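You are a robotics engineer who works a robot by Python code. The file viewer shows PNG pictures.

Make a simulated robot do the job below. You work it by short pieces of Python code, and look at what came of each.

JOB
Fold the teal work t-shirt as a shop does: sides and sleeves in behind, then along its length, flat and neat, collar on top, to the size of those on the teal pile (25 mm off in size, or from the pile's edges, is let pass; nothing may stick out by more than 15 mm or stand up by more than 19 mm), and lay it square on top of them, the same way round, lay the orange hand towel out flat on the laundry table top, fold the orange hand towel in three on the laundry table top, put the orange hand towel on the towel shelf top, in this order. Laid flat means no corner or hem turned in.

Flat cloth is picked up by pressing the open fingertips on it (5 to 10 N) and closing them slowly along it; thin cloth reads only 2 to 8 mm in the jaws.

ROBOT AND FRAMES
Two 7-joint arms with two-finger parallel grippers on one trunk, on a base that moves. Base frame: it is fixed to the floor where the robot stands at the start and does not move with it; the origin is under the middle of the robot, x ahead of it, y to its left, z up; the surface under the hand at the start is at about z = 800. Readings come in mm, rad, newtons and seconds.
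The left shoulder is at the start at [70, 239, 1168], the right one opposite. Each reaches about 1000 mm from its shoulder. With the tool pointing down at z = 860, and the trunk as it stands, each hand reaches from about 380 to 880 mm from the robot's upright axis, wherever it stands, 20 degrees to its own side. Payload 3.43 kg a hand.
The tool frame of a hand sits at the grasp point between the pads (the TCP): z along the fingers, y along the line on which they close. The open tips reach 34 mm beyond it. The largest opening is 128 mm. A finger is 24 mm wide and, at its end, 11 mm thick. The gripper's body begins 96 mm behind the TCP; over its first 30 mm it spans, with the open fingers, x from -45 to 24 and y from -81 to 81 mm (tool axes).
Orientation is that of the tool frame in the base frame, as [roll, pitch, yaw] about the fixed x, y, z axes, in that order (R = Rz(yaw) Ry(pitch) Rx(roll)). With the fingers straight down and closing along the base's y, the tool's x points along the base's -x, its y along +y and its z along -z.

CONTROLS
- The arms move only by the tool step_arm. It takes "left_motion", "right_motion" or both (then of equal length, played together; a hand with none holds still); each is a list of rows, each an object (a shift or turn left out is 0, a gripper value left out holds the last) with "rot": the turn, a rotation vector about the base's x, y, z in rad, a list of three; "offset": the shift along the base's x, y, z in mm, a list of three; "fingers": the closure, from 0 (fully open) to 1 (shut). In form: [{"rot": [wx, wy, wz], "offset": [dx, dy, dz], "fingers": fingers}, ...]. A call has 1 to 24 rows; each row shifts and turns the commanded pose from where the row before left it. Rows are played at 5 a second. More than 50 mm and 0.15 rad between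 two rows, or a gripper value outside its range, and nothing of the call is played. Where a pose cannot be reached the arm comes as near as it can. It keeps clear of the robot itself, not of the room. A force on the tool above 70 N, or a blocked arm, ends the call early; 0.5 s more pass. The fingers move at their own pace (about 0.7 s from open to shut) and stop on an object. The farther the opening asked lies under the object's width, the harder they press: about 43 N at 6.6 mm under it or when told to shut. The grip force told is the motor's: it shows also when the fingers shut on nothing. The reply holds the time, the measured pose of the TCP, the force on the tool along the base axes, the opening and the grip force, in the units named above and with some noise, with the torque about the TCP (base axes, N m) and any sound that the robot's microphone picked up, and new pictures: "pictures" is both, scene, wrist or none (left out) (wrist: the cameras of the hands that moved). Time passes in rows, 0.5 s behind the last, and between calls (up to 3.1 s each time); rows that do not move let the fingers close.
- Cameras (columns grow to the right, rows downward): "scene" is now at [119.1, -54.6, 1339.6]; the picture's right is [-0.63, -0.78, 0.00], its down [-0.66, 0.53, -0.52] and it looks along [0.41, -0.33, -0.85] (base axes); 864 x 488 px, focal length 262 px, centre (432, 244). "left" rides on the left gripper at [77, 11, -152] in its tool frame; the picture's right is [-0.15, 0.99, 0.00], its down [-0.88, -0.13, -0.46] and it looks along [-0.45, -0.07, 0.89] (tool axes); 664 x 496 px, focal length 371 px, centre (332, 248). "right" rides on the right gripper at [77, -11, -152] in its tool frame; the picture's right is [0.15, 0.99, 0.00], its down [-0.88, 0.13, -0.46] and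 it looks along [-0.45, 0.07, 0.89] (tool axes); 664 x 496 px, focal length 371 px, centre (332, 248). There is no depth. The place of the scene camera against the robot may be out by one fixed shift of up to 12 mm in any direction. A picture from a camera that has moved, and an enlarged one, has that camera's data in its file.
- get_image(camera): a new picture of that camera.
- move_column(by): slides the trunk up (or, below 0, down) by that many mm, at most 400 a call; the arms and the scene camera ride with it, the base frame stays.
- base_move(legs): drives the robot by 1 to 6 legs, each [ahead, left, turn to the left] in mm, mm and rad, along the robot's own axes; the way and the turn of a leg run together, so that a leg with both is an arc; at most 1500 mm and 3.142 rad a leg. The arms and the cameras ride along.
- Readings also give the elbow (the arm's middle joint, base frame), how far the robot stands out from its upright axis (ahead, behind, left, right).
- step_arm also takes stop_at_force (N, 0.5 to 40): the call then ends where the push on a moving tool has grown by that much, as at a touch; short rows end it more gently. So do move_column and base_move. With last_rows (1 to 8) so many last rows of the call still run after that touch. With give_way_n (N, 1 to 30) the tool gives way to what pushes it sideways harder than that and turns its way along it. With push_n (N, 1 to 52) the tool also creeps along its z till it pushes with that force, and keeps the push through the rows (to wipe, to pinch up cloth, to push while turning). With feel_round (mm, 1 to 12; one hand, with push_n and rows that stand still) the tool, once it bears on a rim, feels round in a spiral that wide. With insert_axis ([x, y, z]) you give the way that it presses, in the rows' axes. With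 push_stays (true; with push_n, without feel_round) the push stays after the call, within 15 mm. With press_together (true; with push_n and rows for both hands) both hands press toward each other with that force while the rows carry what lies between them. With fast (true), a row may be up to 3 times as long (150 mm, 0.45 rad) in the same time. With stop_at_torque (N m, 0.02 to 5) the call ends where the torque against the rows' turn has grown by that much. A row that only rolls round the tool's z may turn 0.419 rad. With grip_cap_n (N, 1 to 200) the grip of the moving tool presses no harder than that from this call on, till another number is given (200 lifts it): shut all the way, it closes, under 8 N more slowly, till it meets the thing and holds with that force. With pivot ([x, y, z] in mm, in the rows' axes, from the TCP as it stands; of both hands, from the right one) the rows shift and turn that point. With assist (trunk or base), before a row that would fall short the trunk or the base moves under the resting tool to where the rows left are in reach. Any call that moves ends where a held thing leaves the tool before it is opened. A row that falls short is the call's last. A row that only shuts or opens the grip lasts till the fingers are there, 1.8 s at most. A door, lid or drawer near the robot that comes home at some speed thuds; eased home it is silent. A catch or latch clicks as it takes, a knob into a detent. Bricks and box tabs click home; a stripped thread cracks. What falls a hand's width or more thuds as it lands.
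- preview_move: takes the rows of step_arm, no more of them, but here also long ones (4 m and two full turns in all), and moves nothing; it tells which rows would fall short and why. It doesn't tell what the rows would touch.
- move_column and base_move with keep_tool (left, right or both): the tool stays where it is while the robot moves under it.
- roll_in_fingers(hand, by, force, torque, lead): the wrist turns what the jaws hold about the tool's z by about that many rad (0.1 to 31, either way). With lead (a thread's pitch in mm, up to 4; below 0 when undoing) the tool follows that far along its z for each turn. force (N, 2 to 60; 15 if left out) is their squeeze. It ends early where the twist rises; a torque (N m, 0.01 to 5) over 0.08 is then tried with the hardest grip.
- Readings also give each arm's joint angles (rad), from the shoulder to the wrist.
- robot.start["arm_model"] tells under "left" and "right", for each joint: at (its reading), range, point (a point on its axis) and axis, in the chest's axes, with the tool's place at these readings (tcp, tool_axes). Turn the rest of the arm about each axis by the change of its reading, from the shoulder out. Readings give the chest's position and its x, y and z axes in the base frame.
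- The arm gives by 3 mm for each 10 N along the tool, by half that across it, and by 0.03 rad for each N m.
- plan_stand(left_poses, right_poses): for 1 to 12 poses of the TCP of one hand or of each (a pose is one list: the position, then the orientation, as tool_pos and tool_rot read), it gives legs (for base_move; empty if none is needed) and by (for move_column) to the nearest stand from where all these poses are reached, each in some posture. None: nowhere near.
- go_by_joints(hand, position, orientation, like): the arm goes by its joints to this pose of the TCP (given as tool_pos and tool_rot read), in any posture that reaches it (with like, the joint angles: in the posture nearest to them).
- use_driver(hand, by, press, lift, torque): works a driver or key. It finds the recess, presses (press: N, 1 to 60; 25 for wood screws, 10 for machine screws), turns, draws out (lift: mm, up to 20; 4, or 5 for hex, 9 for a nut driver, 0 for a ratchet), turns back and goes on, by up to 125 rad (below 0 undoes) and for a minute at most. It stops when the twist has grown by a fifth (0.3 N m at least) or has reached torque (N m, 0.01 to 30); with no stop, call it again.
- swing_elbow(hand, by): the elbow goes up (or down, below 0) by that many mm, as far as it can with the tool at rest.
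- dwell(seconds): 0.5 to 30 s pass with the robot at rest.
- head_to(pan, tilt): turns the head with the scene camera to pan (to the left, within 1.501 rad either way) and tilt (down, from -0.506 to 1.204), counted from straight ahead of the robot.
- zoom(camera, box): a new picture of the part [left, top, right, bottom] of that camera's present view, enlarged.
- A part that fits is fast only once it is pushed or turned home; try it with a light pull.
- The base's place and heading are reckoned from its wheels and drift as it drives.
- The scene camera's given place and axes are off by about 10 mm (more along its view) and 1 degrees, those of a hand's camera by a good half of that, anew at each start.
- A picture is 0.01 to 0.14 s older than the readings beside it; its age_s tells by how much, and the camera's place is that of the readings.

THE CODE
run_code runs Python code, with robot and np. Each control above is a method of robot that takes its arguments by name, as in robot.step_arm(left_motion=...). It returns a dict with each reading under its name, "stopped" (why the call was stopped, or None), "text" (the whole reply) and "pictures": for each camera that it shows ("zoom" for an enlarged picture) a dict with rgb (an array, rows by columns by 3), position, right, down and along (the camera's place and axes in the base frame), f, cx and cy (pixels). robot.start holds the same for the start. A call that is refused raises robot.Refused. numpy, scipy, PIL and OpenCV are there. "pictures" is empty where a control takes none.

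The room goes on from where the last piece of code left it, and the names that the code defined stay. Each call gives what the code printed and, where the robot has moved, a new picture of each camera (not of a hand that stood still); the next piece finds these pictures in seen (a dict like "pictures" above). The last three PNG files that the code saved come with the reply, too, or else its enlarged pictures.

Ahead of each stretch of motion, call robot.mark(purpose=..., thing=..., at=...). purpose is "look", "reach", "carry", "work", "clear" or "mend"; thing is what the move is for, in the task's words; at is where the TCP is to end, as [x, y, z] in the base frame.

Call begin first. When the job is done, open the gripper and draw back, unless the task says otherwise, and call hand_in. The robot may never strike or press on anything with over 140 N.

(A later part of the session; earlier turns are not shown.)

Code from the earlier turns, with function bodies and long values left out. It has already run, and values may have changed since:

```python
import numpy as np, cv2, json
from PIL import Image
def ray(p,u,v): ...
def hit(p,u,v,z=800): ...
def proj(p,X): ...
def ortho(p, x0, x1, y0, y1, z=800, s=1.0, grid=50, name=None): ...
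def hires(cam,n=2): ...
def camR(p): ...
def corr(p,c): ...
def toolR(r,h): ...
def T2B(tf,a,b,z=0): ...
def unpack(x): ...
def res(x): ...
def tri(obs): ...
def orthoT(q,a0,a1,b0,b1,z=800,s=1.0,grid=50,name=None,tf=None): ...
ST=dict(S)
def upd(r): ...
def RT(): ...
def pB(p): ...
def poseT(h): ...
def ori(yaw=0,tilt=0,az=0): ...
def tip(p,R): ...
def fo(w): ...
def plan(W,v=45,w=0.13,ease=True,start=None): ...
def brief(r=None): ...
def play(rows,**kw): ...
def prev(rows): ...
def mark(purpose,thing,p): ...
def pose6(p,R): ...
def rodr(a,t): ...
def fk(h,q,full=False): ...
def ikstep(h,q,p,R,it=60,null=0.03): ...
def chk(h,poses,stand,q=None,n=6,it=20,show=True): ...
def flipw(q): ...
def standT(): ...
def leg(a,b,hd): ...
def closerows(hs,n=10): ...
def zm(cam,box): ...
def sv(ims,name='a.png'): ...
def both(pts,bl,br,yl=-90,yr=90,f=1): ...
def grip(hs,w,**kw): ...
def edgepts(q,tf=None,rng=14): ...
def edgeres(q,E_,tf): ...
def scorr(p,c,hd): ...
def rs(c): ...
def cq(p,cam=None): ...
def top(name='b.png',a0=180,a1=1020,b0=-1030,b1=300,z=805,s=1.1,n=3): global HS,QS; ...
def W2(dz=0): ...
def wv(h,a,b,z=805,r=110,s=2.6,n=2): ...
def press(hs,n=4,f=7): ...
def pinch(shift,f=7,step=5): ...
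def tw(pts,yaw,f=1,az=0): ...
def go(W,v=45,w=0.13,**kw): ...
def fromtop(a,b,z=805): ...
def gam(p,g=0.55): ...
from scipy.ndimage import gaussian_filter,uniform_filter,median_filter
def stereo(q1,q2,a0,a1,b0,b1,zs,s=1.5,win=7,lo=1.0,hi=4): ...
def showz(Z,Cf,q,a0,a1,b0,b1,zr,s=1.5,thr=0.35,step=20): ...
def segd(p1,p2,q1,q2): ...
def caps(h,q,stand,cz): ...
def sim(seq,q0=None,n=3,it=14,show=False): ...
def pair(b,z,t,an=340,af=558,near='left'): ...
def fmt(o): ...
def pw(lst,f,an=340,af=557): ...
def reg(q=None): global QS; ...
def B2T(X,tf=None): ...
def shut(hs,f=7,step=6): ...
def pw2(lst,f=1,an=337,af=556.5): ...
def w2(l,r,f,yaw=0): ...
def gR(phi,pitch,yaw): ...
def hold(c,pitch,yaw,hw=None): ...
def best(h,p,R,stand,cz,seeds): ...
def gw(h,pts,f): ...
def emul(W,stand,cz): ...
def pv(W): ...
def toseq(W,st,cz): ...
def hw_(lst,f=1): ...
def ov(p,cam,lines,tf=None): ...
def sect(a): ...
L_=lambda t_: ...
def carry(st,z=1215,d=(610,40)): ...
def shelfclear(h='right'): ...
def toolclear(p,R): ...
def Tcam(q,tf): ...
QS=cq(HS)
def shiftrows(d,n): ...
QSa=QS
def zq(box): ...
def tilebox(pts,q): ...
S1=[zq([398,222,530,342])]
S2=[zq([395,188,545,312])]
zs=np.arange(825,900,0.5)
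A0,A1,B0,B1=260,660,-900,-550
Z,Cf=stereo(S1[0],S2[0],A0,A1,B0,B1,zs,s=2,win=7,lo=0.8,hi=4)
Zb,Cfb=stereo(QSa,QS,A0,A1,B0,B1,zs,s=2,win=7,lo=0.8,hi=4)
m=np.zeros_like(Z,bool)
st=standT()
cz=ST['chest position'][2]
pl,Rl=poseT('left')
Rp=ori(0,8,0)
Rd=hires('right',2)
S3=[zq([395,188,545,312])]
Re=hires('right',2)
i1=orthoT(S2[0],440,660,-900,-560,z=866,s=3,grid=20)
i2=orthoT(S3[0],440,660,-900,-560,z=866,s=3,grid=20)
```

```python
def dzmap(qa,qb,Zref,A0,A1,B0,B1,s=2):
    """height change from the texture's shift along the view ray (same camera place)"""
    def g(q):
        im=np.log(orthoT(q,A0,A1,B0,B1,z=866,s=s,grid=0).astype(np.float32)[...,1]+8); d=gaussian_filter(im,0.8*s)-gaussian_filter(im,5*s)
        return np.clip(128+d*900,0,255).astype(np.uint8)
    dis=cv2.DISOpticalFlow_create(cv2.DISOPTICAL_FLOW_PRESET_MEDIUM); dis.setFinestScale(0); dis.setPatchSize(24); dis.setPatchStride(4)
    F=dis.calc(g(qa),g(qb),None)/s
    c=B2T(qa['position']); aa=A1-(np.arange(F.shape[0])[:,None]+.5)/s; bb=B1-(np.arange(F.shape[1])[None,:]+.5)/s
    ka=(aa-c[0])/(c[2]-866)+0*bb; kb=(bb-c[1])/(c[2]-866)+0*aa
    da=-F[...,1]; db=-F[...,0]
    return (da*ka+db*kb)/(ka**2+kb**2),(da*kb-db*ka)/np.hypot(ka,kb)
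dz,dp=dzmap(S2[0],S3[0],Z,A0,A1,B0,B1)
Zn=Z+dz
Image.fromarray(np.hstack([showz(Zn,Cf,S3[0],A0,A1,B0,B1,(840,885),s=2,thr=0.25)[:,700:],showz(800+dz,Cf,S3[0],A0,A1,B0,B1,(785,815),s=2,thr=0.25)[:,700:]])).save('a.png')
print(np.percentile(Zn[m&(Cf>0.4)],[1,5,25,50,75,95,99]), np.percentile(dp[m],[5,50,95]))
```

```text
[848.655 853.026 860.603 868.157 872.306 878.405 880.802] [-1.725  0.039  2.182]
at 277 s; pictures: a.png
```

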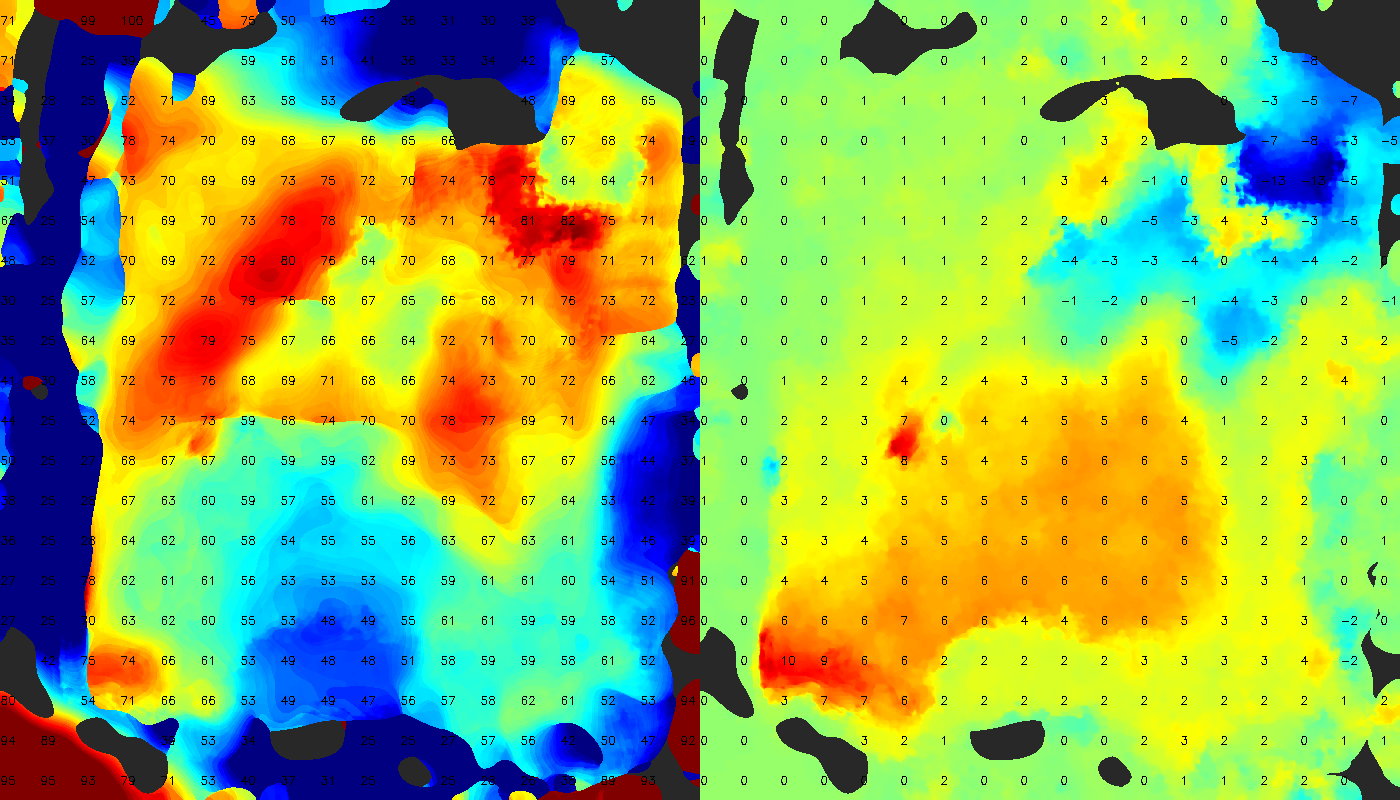

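```python
N3=zq([432,250,545,312])
i1=orthoT(S2[0],260,400,-890,-550,z=857,s=4,grid=10); i2=orthoT(N3,260,400,-890,-550,z=857,s=4,grid=10)
Image.fromarray(gam({'rgb':np.vstack([i1,i2])},0.65)).save('a.png')
z=zm('scene',[430,272,494,312]); Image.fromarray(gam(z,0.6)).resize((1280,800),Image.LANCZOS).save('b.png')
```

```text
at 277 s; pictures: a.png, b.png
```

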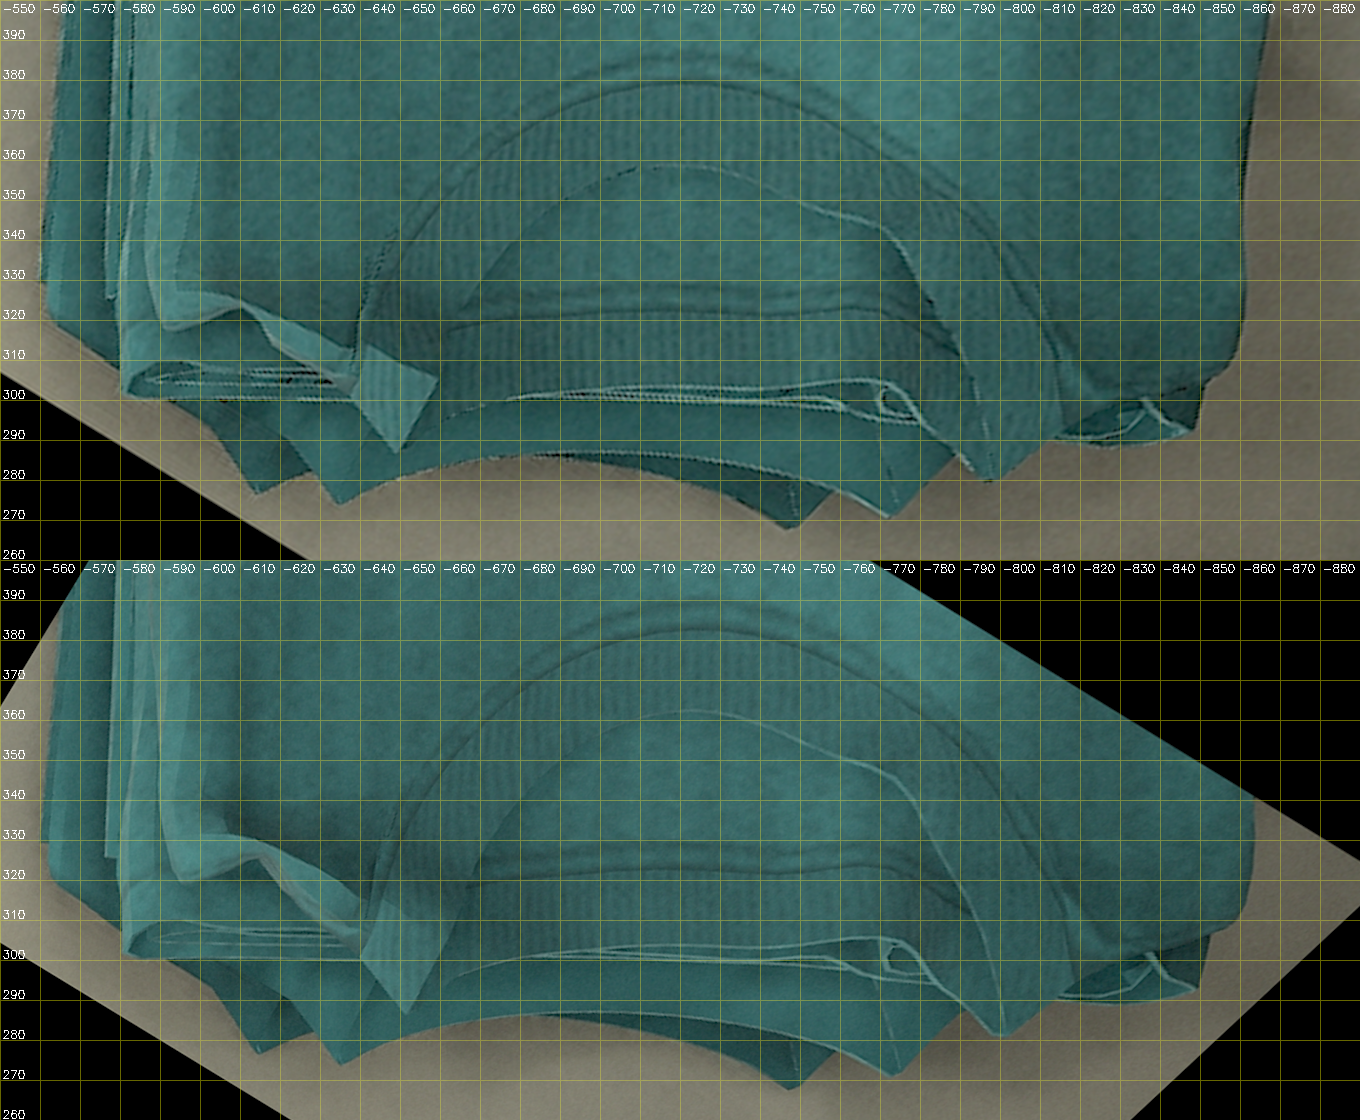

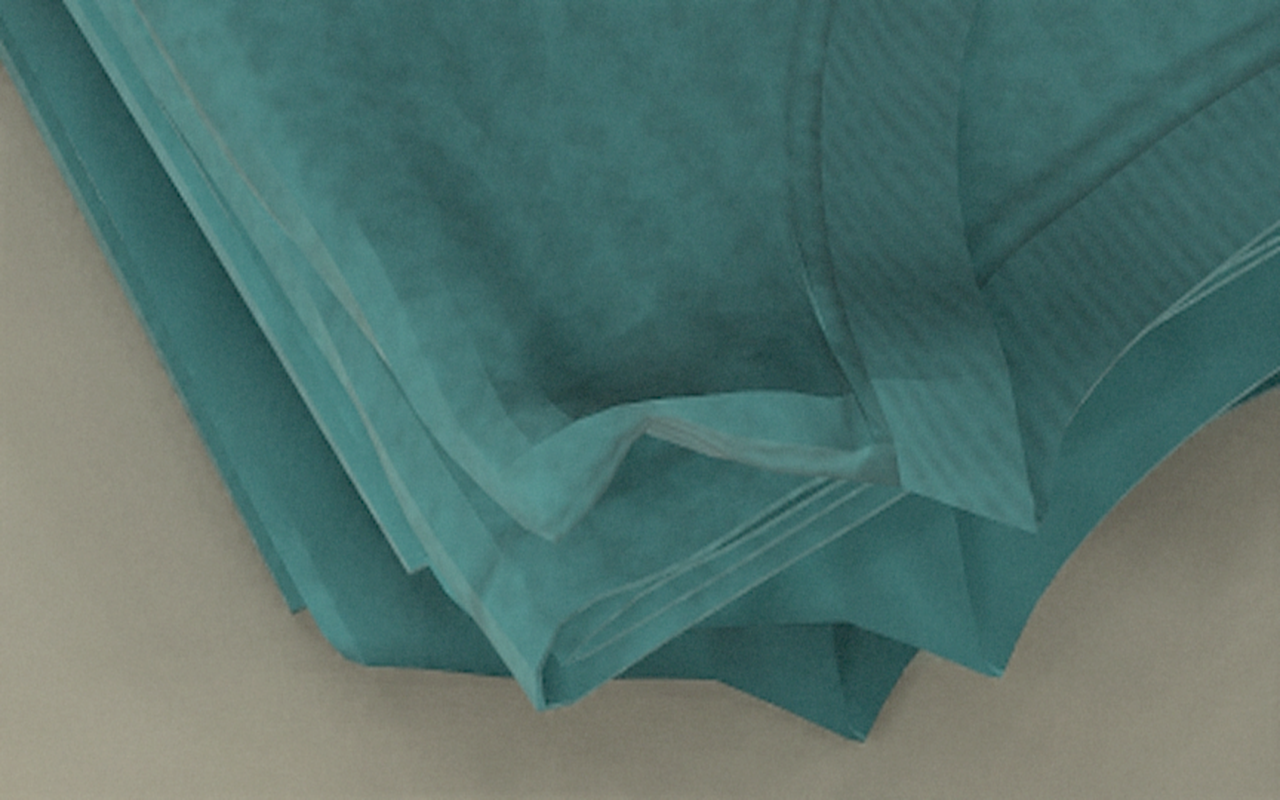

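```python
Rq=ori(45,8,45); Rq2=ori(30,8,30)
st=standT(); cz=ST['chest position'][2]
Wp={'right':[(tip((530,-690,905),Rq),Rq,fo(46)),(tip((527,-680,882),Rq),Rq,fo(46)),(tip((527,-680,858),Rq),Rq,fo(46)),(tip((527,-680,886),Rq),Rq,fo(40)),
   (tip((560,-650,898),Rq),Rq,fo(22)),(tip((590,-622,886),Rq),Rq,fo(14)),(tip((590,-622,858),Rq),Rq,fo(14)),(tip((590,-622,890),Rq),Rq,fo(14))]}
pl,Rl=poseT('left')
sim(toseq({'left':[(pl,Rl,None)]*8,'right':Wp['right']},st,cz),show=True); print(pv(Wp))
```

```text
[ -73.43 -303.14   -0.56] 1254.6 (0, np.float64(0.56), 'l6', 130) elbows [ 537.  -76. 1205.] [ 182. -818. 1191.] [ 1.4  0.8 -1.4  1.8  1.1 -1.4  1.1] [ 1.4  0.2 -1.5  1.2  1.5 -1.4 -0.4]
[ -73.43 -303.14   -0.56] 1254.6 (0, np.float64(0.62), 'r2', 133) elbows [ 539.  -75. 1226.] [ 181. -815. 1176.] [ 1.5  0.8 -1.5  1.8  1.1 -1.4  1.1] [ 1.4  0.2 -1.5  1.2  1.4 -1.4 -0.4]
[ -73.43 -303.14   -0.56] 1254.6 (0, np.float64(0.61), 'r2', 140) elbows [ 539.  -75. 1229.] [ 180. -810. 1159.] [ 1.5  0.8 -1.5  1.8  1.1 -1.4  1.1] [ 1.3  0.2 -1.5  1.2  1.4 -1.4 -0.4]
[ -73.43 -303.14   -0.56] 1254.6 (0, np.float64(0.62), 'r2', 131) elbows [ 539.  -75. 1229.] [ 181. -815. 1178.] [ 1.5  0.8 -1.5  1.8  1.1 -1.4  1.1] [ 1.4  0.2 -1.5  1.2  1.4 -1.4 -0.4]
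[ -73.43 -303.14   -0.56] 1254.6 (0, np.float64(0.51), 'r2', 88) elbows [ 539.  -75. 1230.] [ 212. -778. 1186.] [ 1.5  0.8 -1.5  1.8  1.1 -1.4  1.1] [ 1.4  0.1 -1.5  1.1  1.5 -1.4 -0.4]
[ -73.43 -303.14   -0.56] 1254.6 (0, np.float64(0.39), 'r2', 63) elbows [ 539.  -75. 1230.] [ 237. -732. 1178.] [ 1.5  0.8 -1.5  1.8  1.1 -1.4  1.1] [ 1.4 -0.  -1.5  0.9  1.4 -1.4 -0.4]
[ -73.43 -303.14   -0.56] 1254.6 (0, np.float64(0.37), 'r2', 70) elbows [ 539.  -75. 1230.] [ 236. -725. 1159.] [ 1.5  0.8 -1.5  1.8  1.1 -1.4  1.1] [ 1.3 -0.  -1.5  0.9  1.4 -1.4 -0.5]
[ -73.43 -303.14   -0.56] 1254.6 (0, np.float64(0.39), 'r2', 60) elbows [ 539.  -75. 1230.] [ 237. -733. 1179.] [ 1.5  0.8 -1.5  1.8  1.1 -1.4  1.1] [ 1.4 -0.  -1.5  0.9  1.4 -1.4 -0.4]
every row is in reach
at 277 s; pictures: scene
```

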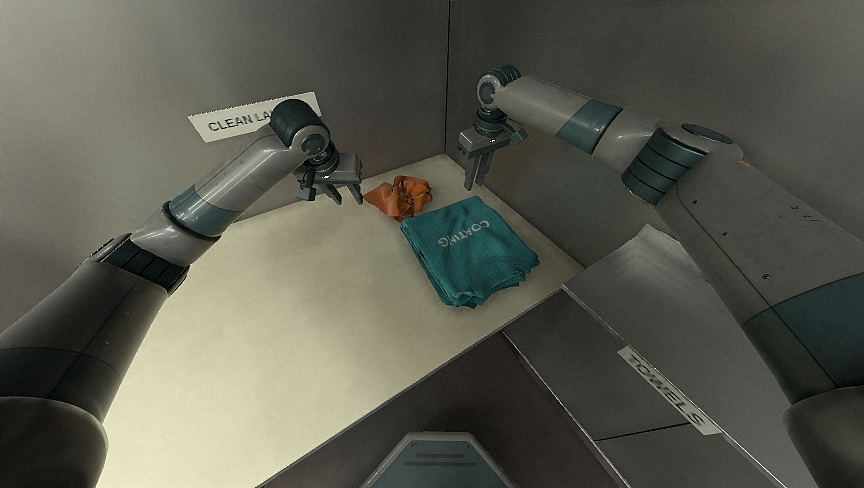

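```python
mark('work','teal work t-shirt',(586,-625,892))
wr=Wp['right']
r=go({'right':wr[:2]},v=38); r=go({'right':wr[2:3]},v=12); print(ST['right_contact_force'])
r=go({'right':wr[3:6]},v=22); r=go({'right':wr[6:7]},v=12); print(ST['right_contact_force'])
mark('clear','teal work t-shirt',(540,-740,1020))
Rh=ori(10,10,10)
r=go({'right':[wr[7],(tip((560,-700,950),Rq2),Rq2,fo(30)),(tip((540,-750,985),Rh),Rh,fo(44))]},v=35); brief()
S4=[zq([395,188,545,312])]; Rf=hires('right',2)
dz,dp=dzmap(S3[0],S4[0],Z,A0,A1,B0,B1)
Image.fromarray(np.hstack([showz(Zn+dz,Cf,S4[0],A0,A1,B0,B1,(840,885),s=2,thr=0.25)[:,700:],showz(800+dz,Cf,S3[0],A0,A1,B0,B1,(785,815),s=2,thr=0.25)[:,700:]])).save('a.png')
Image.fromarray(gam({'rgb':orthoT(S4[0],250,660,-900,-550,z=862,s=3,grid=50)},0.65)).save('b.png')
sv([gam(Rf,0.7)],'c.png')
```

```text
[0.5, -0.3, 0.9]
[0.6, -0.2, -0.4]
t=286.8 stopped=None chest z=1254.5
 left: tcp[ 638.1 -463.  1011.6] tip[ 650.6 -470.3  980.8] z[ 0.37 -0.21 -0.91] x[-0.78  0.46 -0.42] F[-0.2  0.4  0. ] w=43.8 g=0.0 q=[ 1.04  0.66 -0.87  1.87  0.87 -1.76  0.91] el[ 510. -102. 1095.]
 right: tcp[ 533.9 -751.1 1018. ] tip[ 539.6 -750.1  984.5] z[ 0.17  0.03 -0.99] x[-0.97 -0.17 -0.17] F[ 0.3 -0.4 -1.3] w=45.0 g=0.1 q=[ 1.46  0.29 -1.36  1.24  1.38 -1.53  0.19] el[ 165. -845. 1216.]
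at 287 s; pictures: scene, right, a.png, b.png, c.png
```

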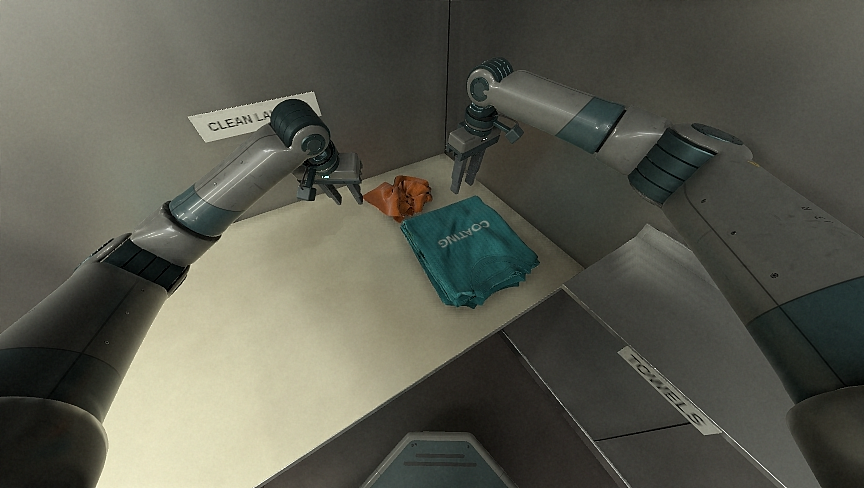

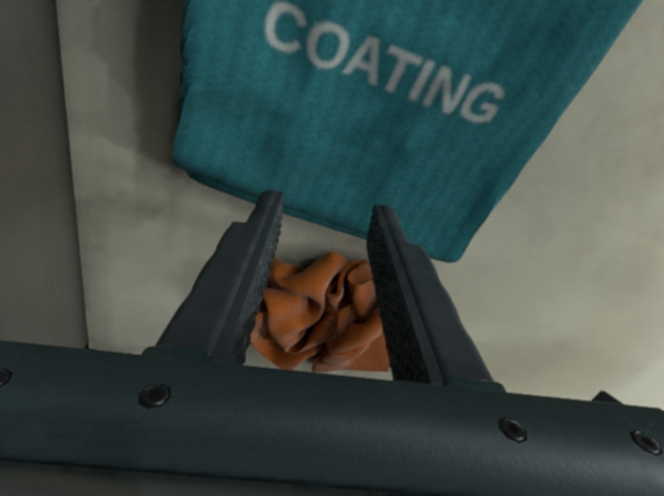

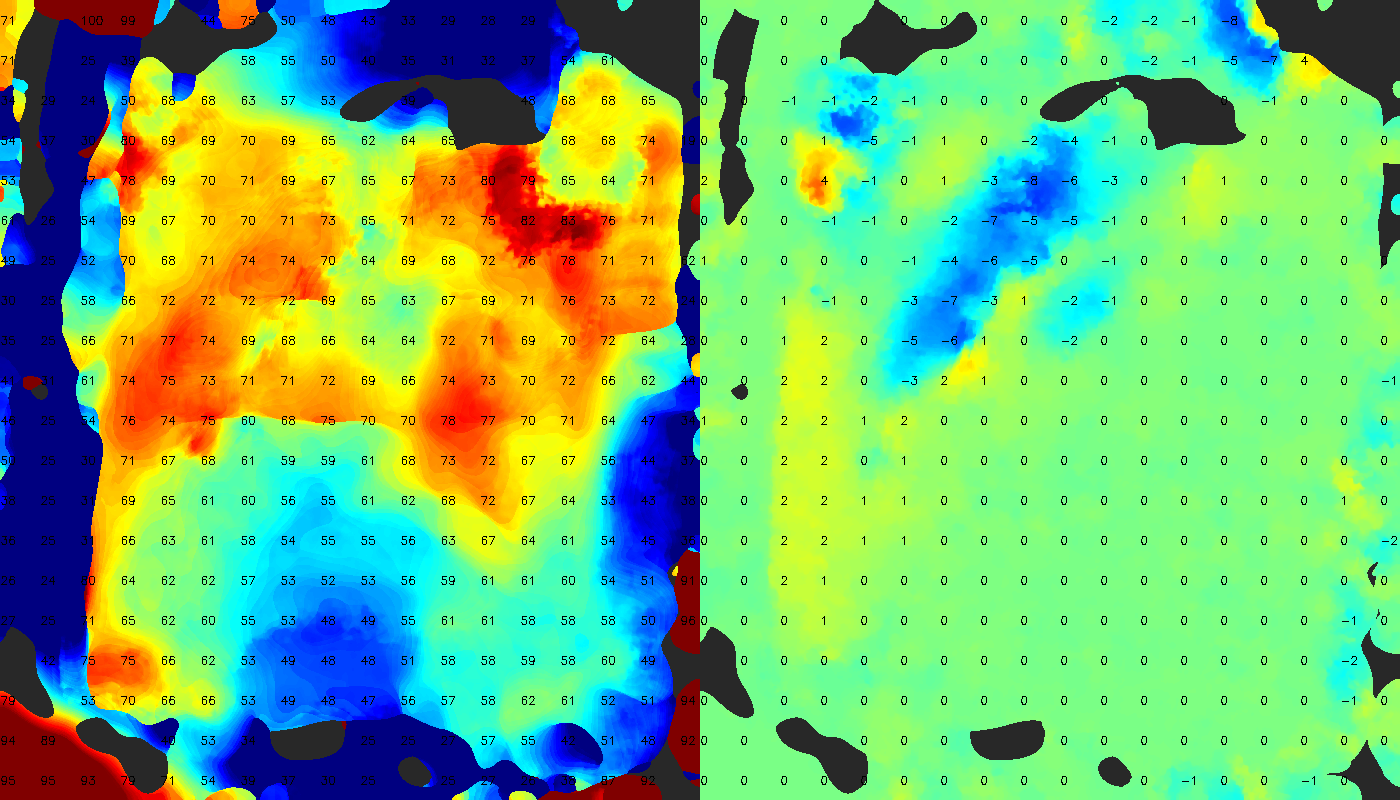

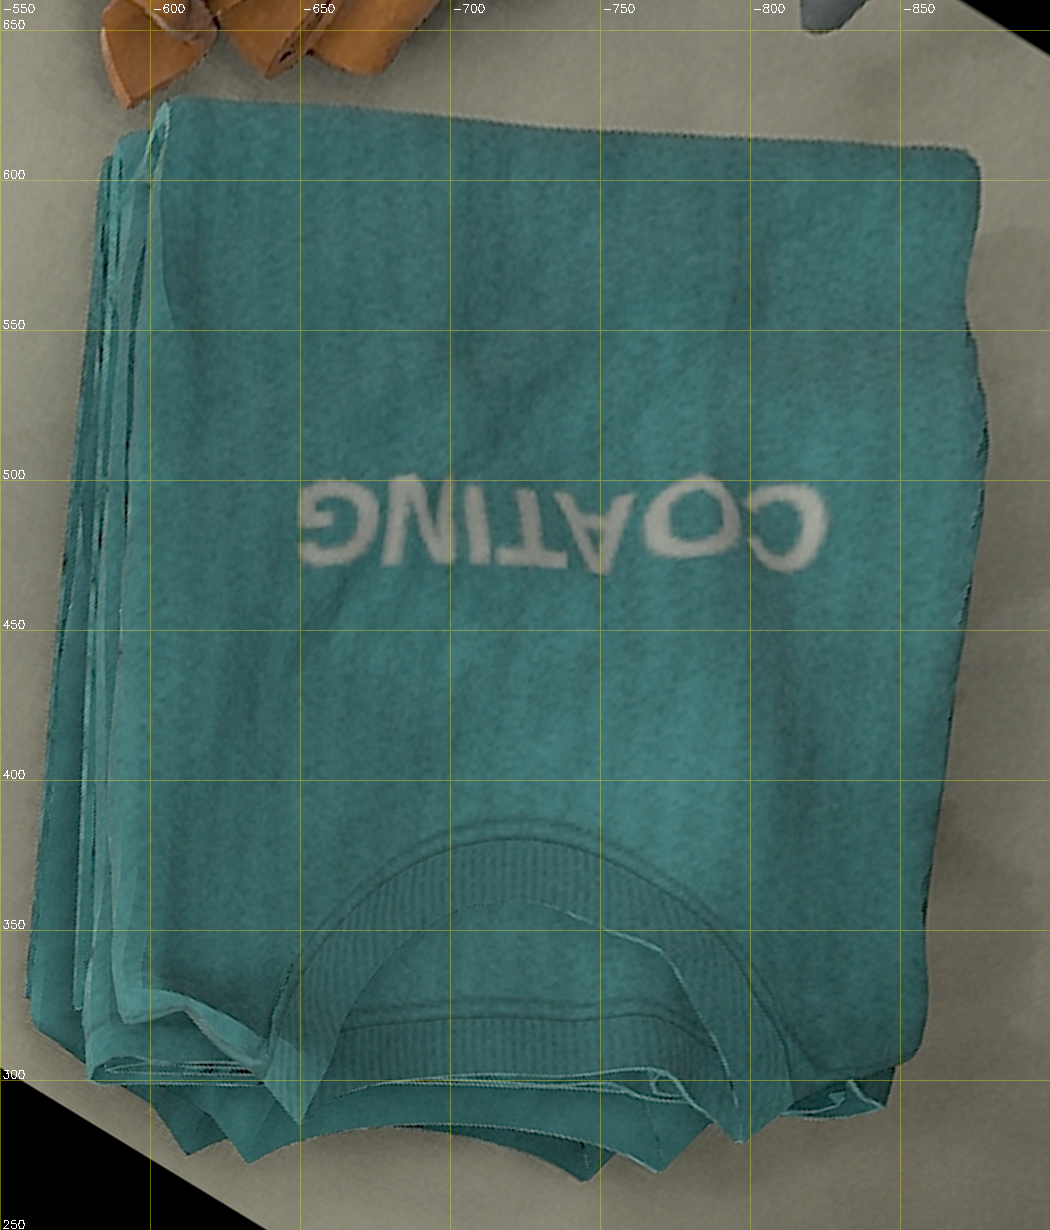

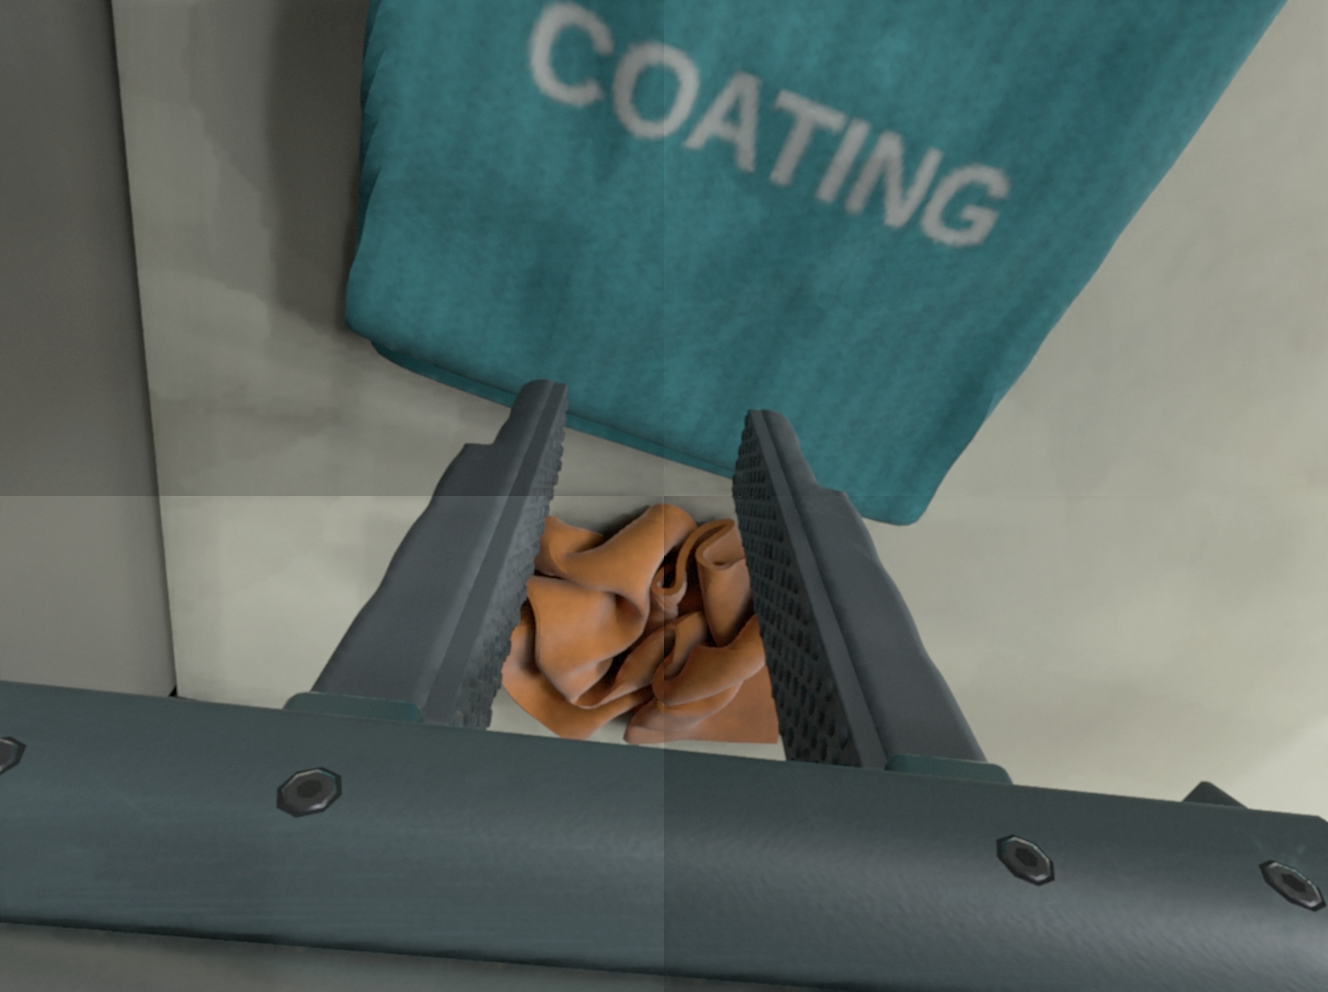

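```python
RA=ori(-30,32,-30); u30=np.array([np.cos(np.radians(-30)),np.sin(np.radians(-30)),0])
zt=zq([355,168,440,228]); 
pA=np.array([879,-567.6,808.5])
mark('reach','orange hand towel',tip(pA,RA))
h=pA-RA[:,2]*30
r=go({'left':[(tip((790,-520,890),RA),RA,fo(42)),(tip(h,RA),RA,fo(42))]},v=42); brief()
Lg=hires('left',2)
i1=orthoT(zt,800,940,-640,-500,z=803,s=5,grid=10); i2=orthoT(cq(Lg),800,940,-640,-500,z=803,s=5,grid=10)
sv([gam({'rgb':i1},0.7),gam({'rgb':i2},0.7)],'a.png')
```

```text
t=290.1 stopped=None chest z=1254.5
 left: tcp[ 849.5 -550.5  862.8] tip[ 865.  -559.5  833.9] z[ 0.46 -0.27 -0.85] x[-0.74  0.43 -0.53] F[-0.2  0.8  0.2] w=40.8 g=0.0 q=[ 1.12  0.31 -0.9   0.74  0.72 -1.04  0.37] el[ 494. -251. 1090.]
 right: tcp[ 533.8 -751.4 1018. ] tip[ 539.5 -750.4  984.5] z[ 0.17  0.03 -0.99] x[-0.97 -0.17 -0.17] F[ 0.3 -0.5 -1.4] w=45.0 g=0.0 q=[ 1.46  0.29 -1.36  1.24  1.38 -1.53  0.19] el[ 165. -845. 1216.]
at 290 s; pictures: scene, left, a.png
```

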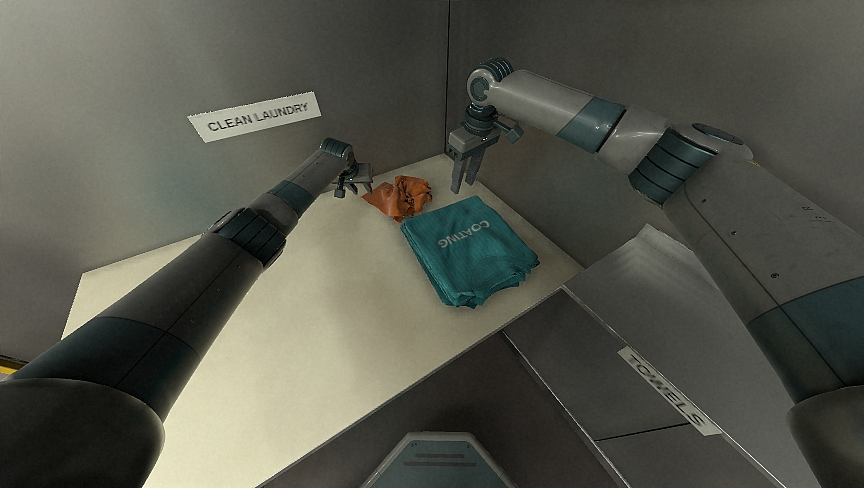

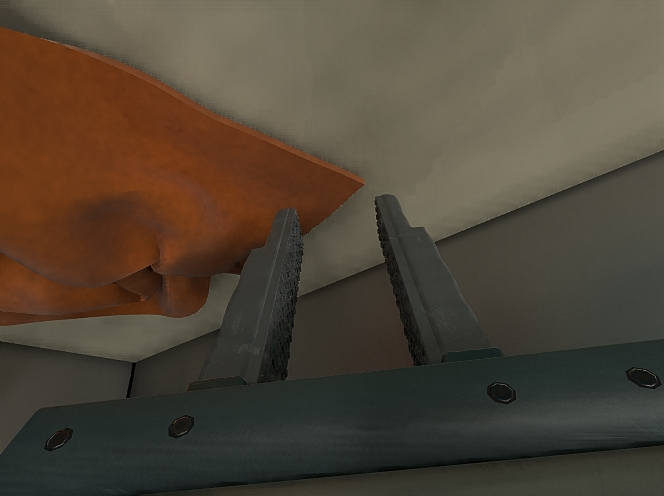

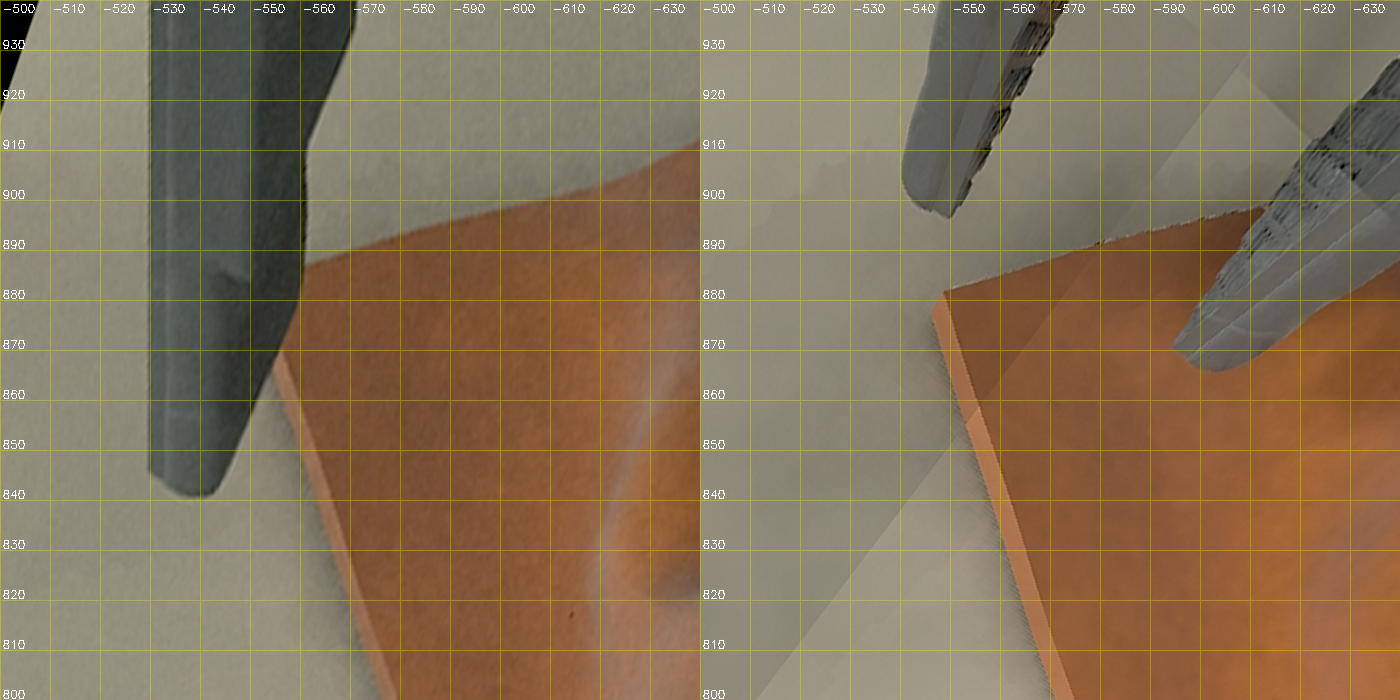

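```python
pA=np.array([881,-563.6,808.5])
r=go({'left':[(tip(pA-RA[:,2]*3,RA),RA,fo(42))]},v=14)
r=press(['left'],n=4,f=7); brief()
La=hires('left',2)
r=shut(['left'],f=7); brief()
Lb=hires('left',2)
sv([gam(La,0.7)[150:750,300:1000],gam(Lb,0.7)[150:750,300:1000]],'a.png')
```

```text
t=293.0 stopped=None chest z=1254.6
 left: tcp[ 866.4 -555.6  837.8] tip[ 882.1 -564.8  809.1] z[ 0.46 -0.27 -0.85] x[-0.73  0.42 -0.53] F[-0.3  1.9  4.1] w=40.7 g=0.1 q=[ 1.16  0.22 -0.88  0.46  0.76 -0.89  0.23] el[ 485. -293. 1104.]
 right: tcp[ 533.5 -751.3 1018.2] tip[ 539.3 -750.3  984.7] z[ 0.17  0.03 -0.99] x[-0.97 -0.17 -0.17] F[ 0.4 -0.3 -1.5] w=45.0 g=0.1 q=[ 1.46  0.29 -1.36  1.24  1.38 -1.53  0.19] el[ 165. -845. 1216.]
t=305.3 stopped=None chest z=1254.6
 left: tcp[ 869.5 -558.2  837.6] tip[ 885.4 -567.4  809. ] z[ 0.47 -0.27 -0.84] x[-0.73  0.42 -0.54] F[0.1 0.8 6.9] w=3.4 g=6.0 q=[ 1.18  0.19 -0.88  0.4   0.76 -0.86  0.2 ] el[ 482. -304. 1110.]
 right: tcp[ 533.5 -751.4 1018.2] tip[ 539.2 -750.4  984.7] z[ 0.17  0.03 -0.99] x[-0.97 -0.17 -0.17] F[-0.1  0.  -1.8] w=45.0 g=0.0 q=[ 1.46  0.29 -1.36  1.24  1.38 -1.53  0.19] el[ 165. -845. 1216.]
at 305 s; pictures: scene, left, a.png
```

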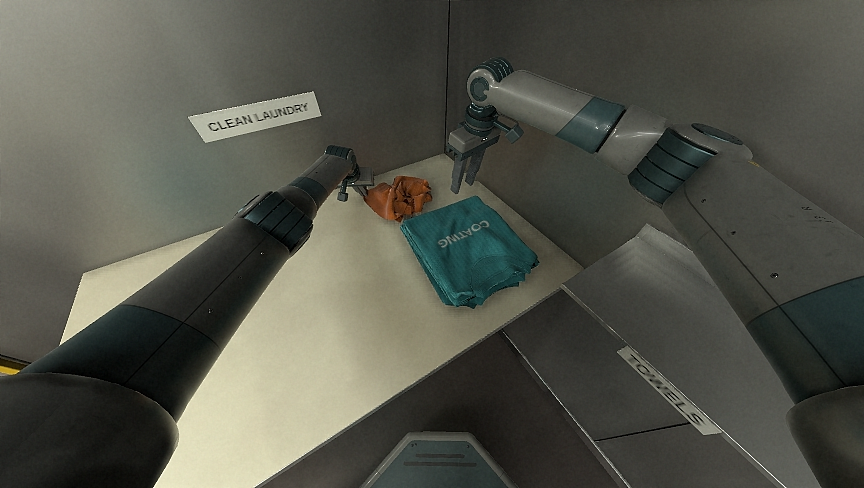

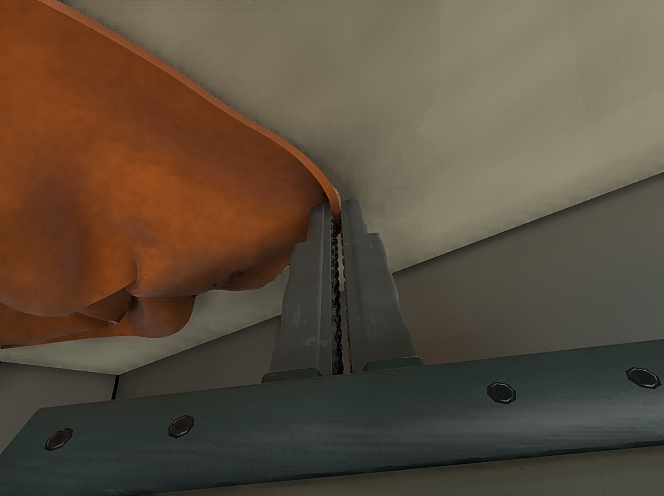

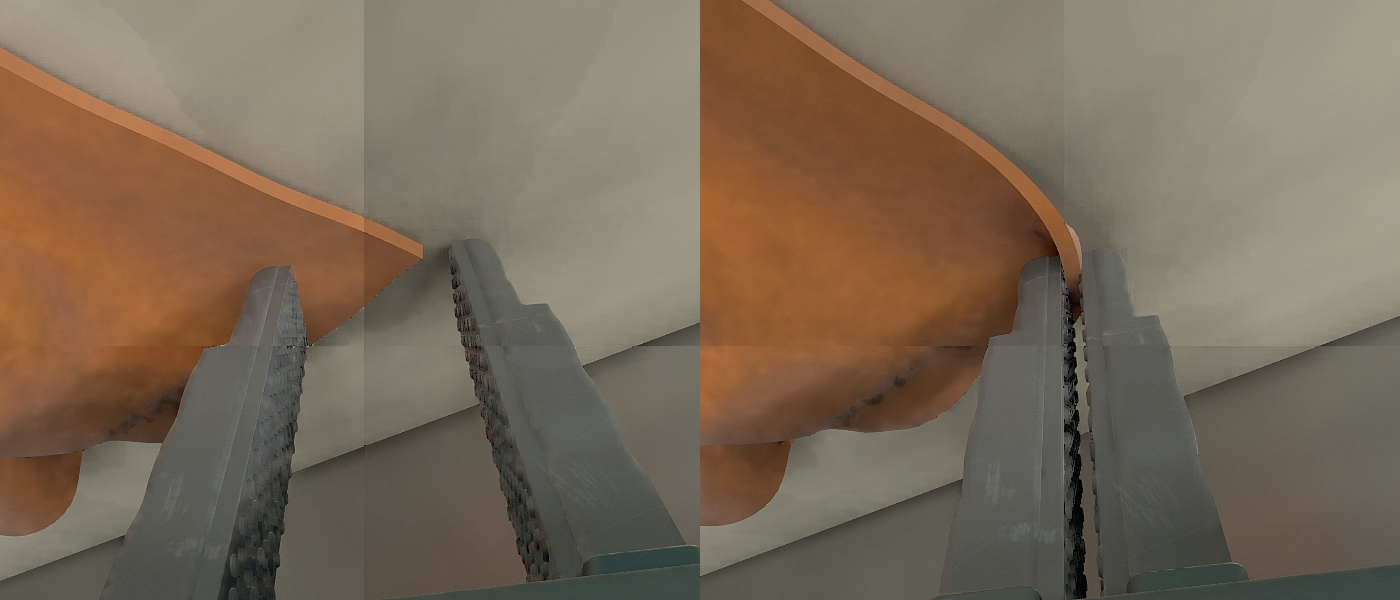

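```python
Rd1=ori(-25,32,-28); Rd2=ori(-8,30,-20)
mark('work','orange hand towel',tip((820,-330,900),Rd2))
r=go({'left':[(tip((868,-545,845),RA),RA,1),(tip((845,-450,885),Rd1),Rd1,1),(tip((820,-330,900),Rd2),Rd2,1)]},v=28); brief()
im=top('b.png',560,1000,-900,-200,z=805,s=2,n=4)
z=zm('scene',[290,150,440,250]); Image.fromarray(gam(z,0.7)).resize((1350,900),Image.LANCZOS).save('a.png')
```

```text
t=309.2 stopped=None chest z=1254.8
 left: tcp[ 802.6 -321.6  925.1] tip[ 818.5 -327.3  895.6] z[ 0.47 -0.17 -0.87] x[-0.87  0.09 -0.48] F[0.  0.3 0. ] w=3.3 g=5.2 q=[ 0.85  0.82 -0.71  1.52  0.76 -1.38  0.85] el[ 482.  -19. 1071.]
 right: tcp[ 534.1 -750.8 1018.1] tip[ 539.8 -749.9  984.6] z[ 0.17  0.03 -0.99] x[-0.97 -0.17 -0.17] F[ 0.4 -0.2 -1.1] w=45.0 g=0.1 q=[ 1.46  0.29 -1.36  1.23  1.38 -1.53  0.19] el[ 165. -845. 1216.]
at 309 s; pictures: scene, left, b.png, a.png
```

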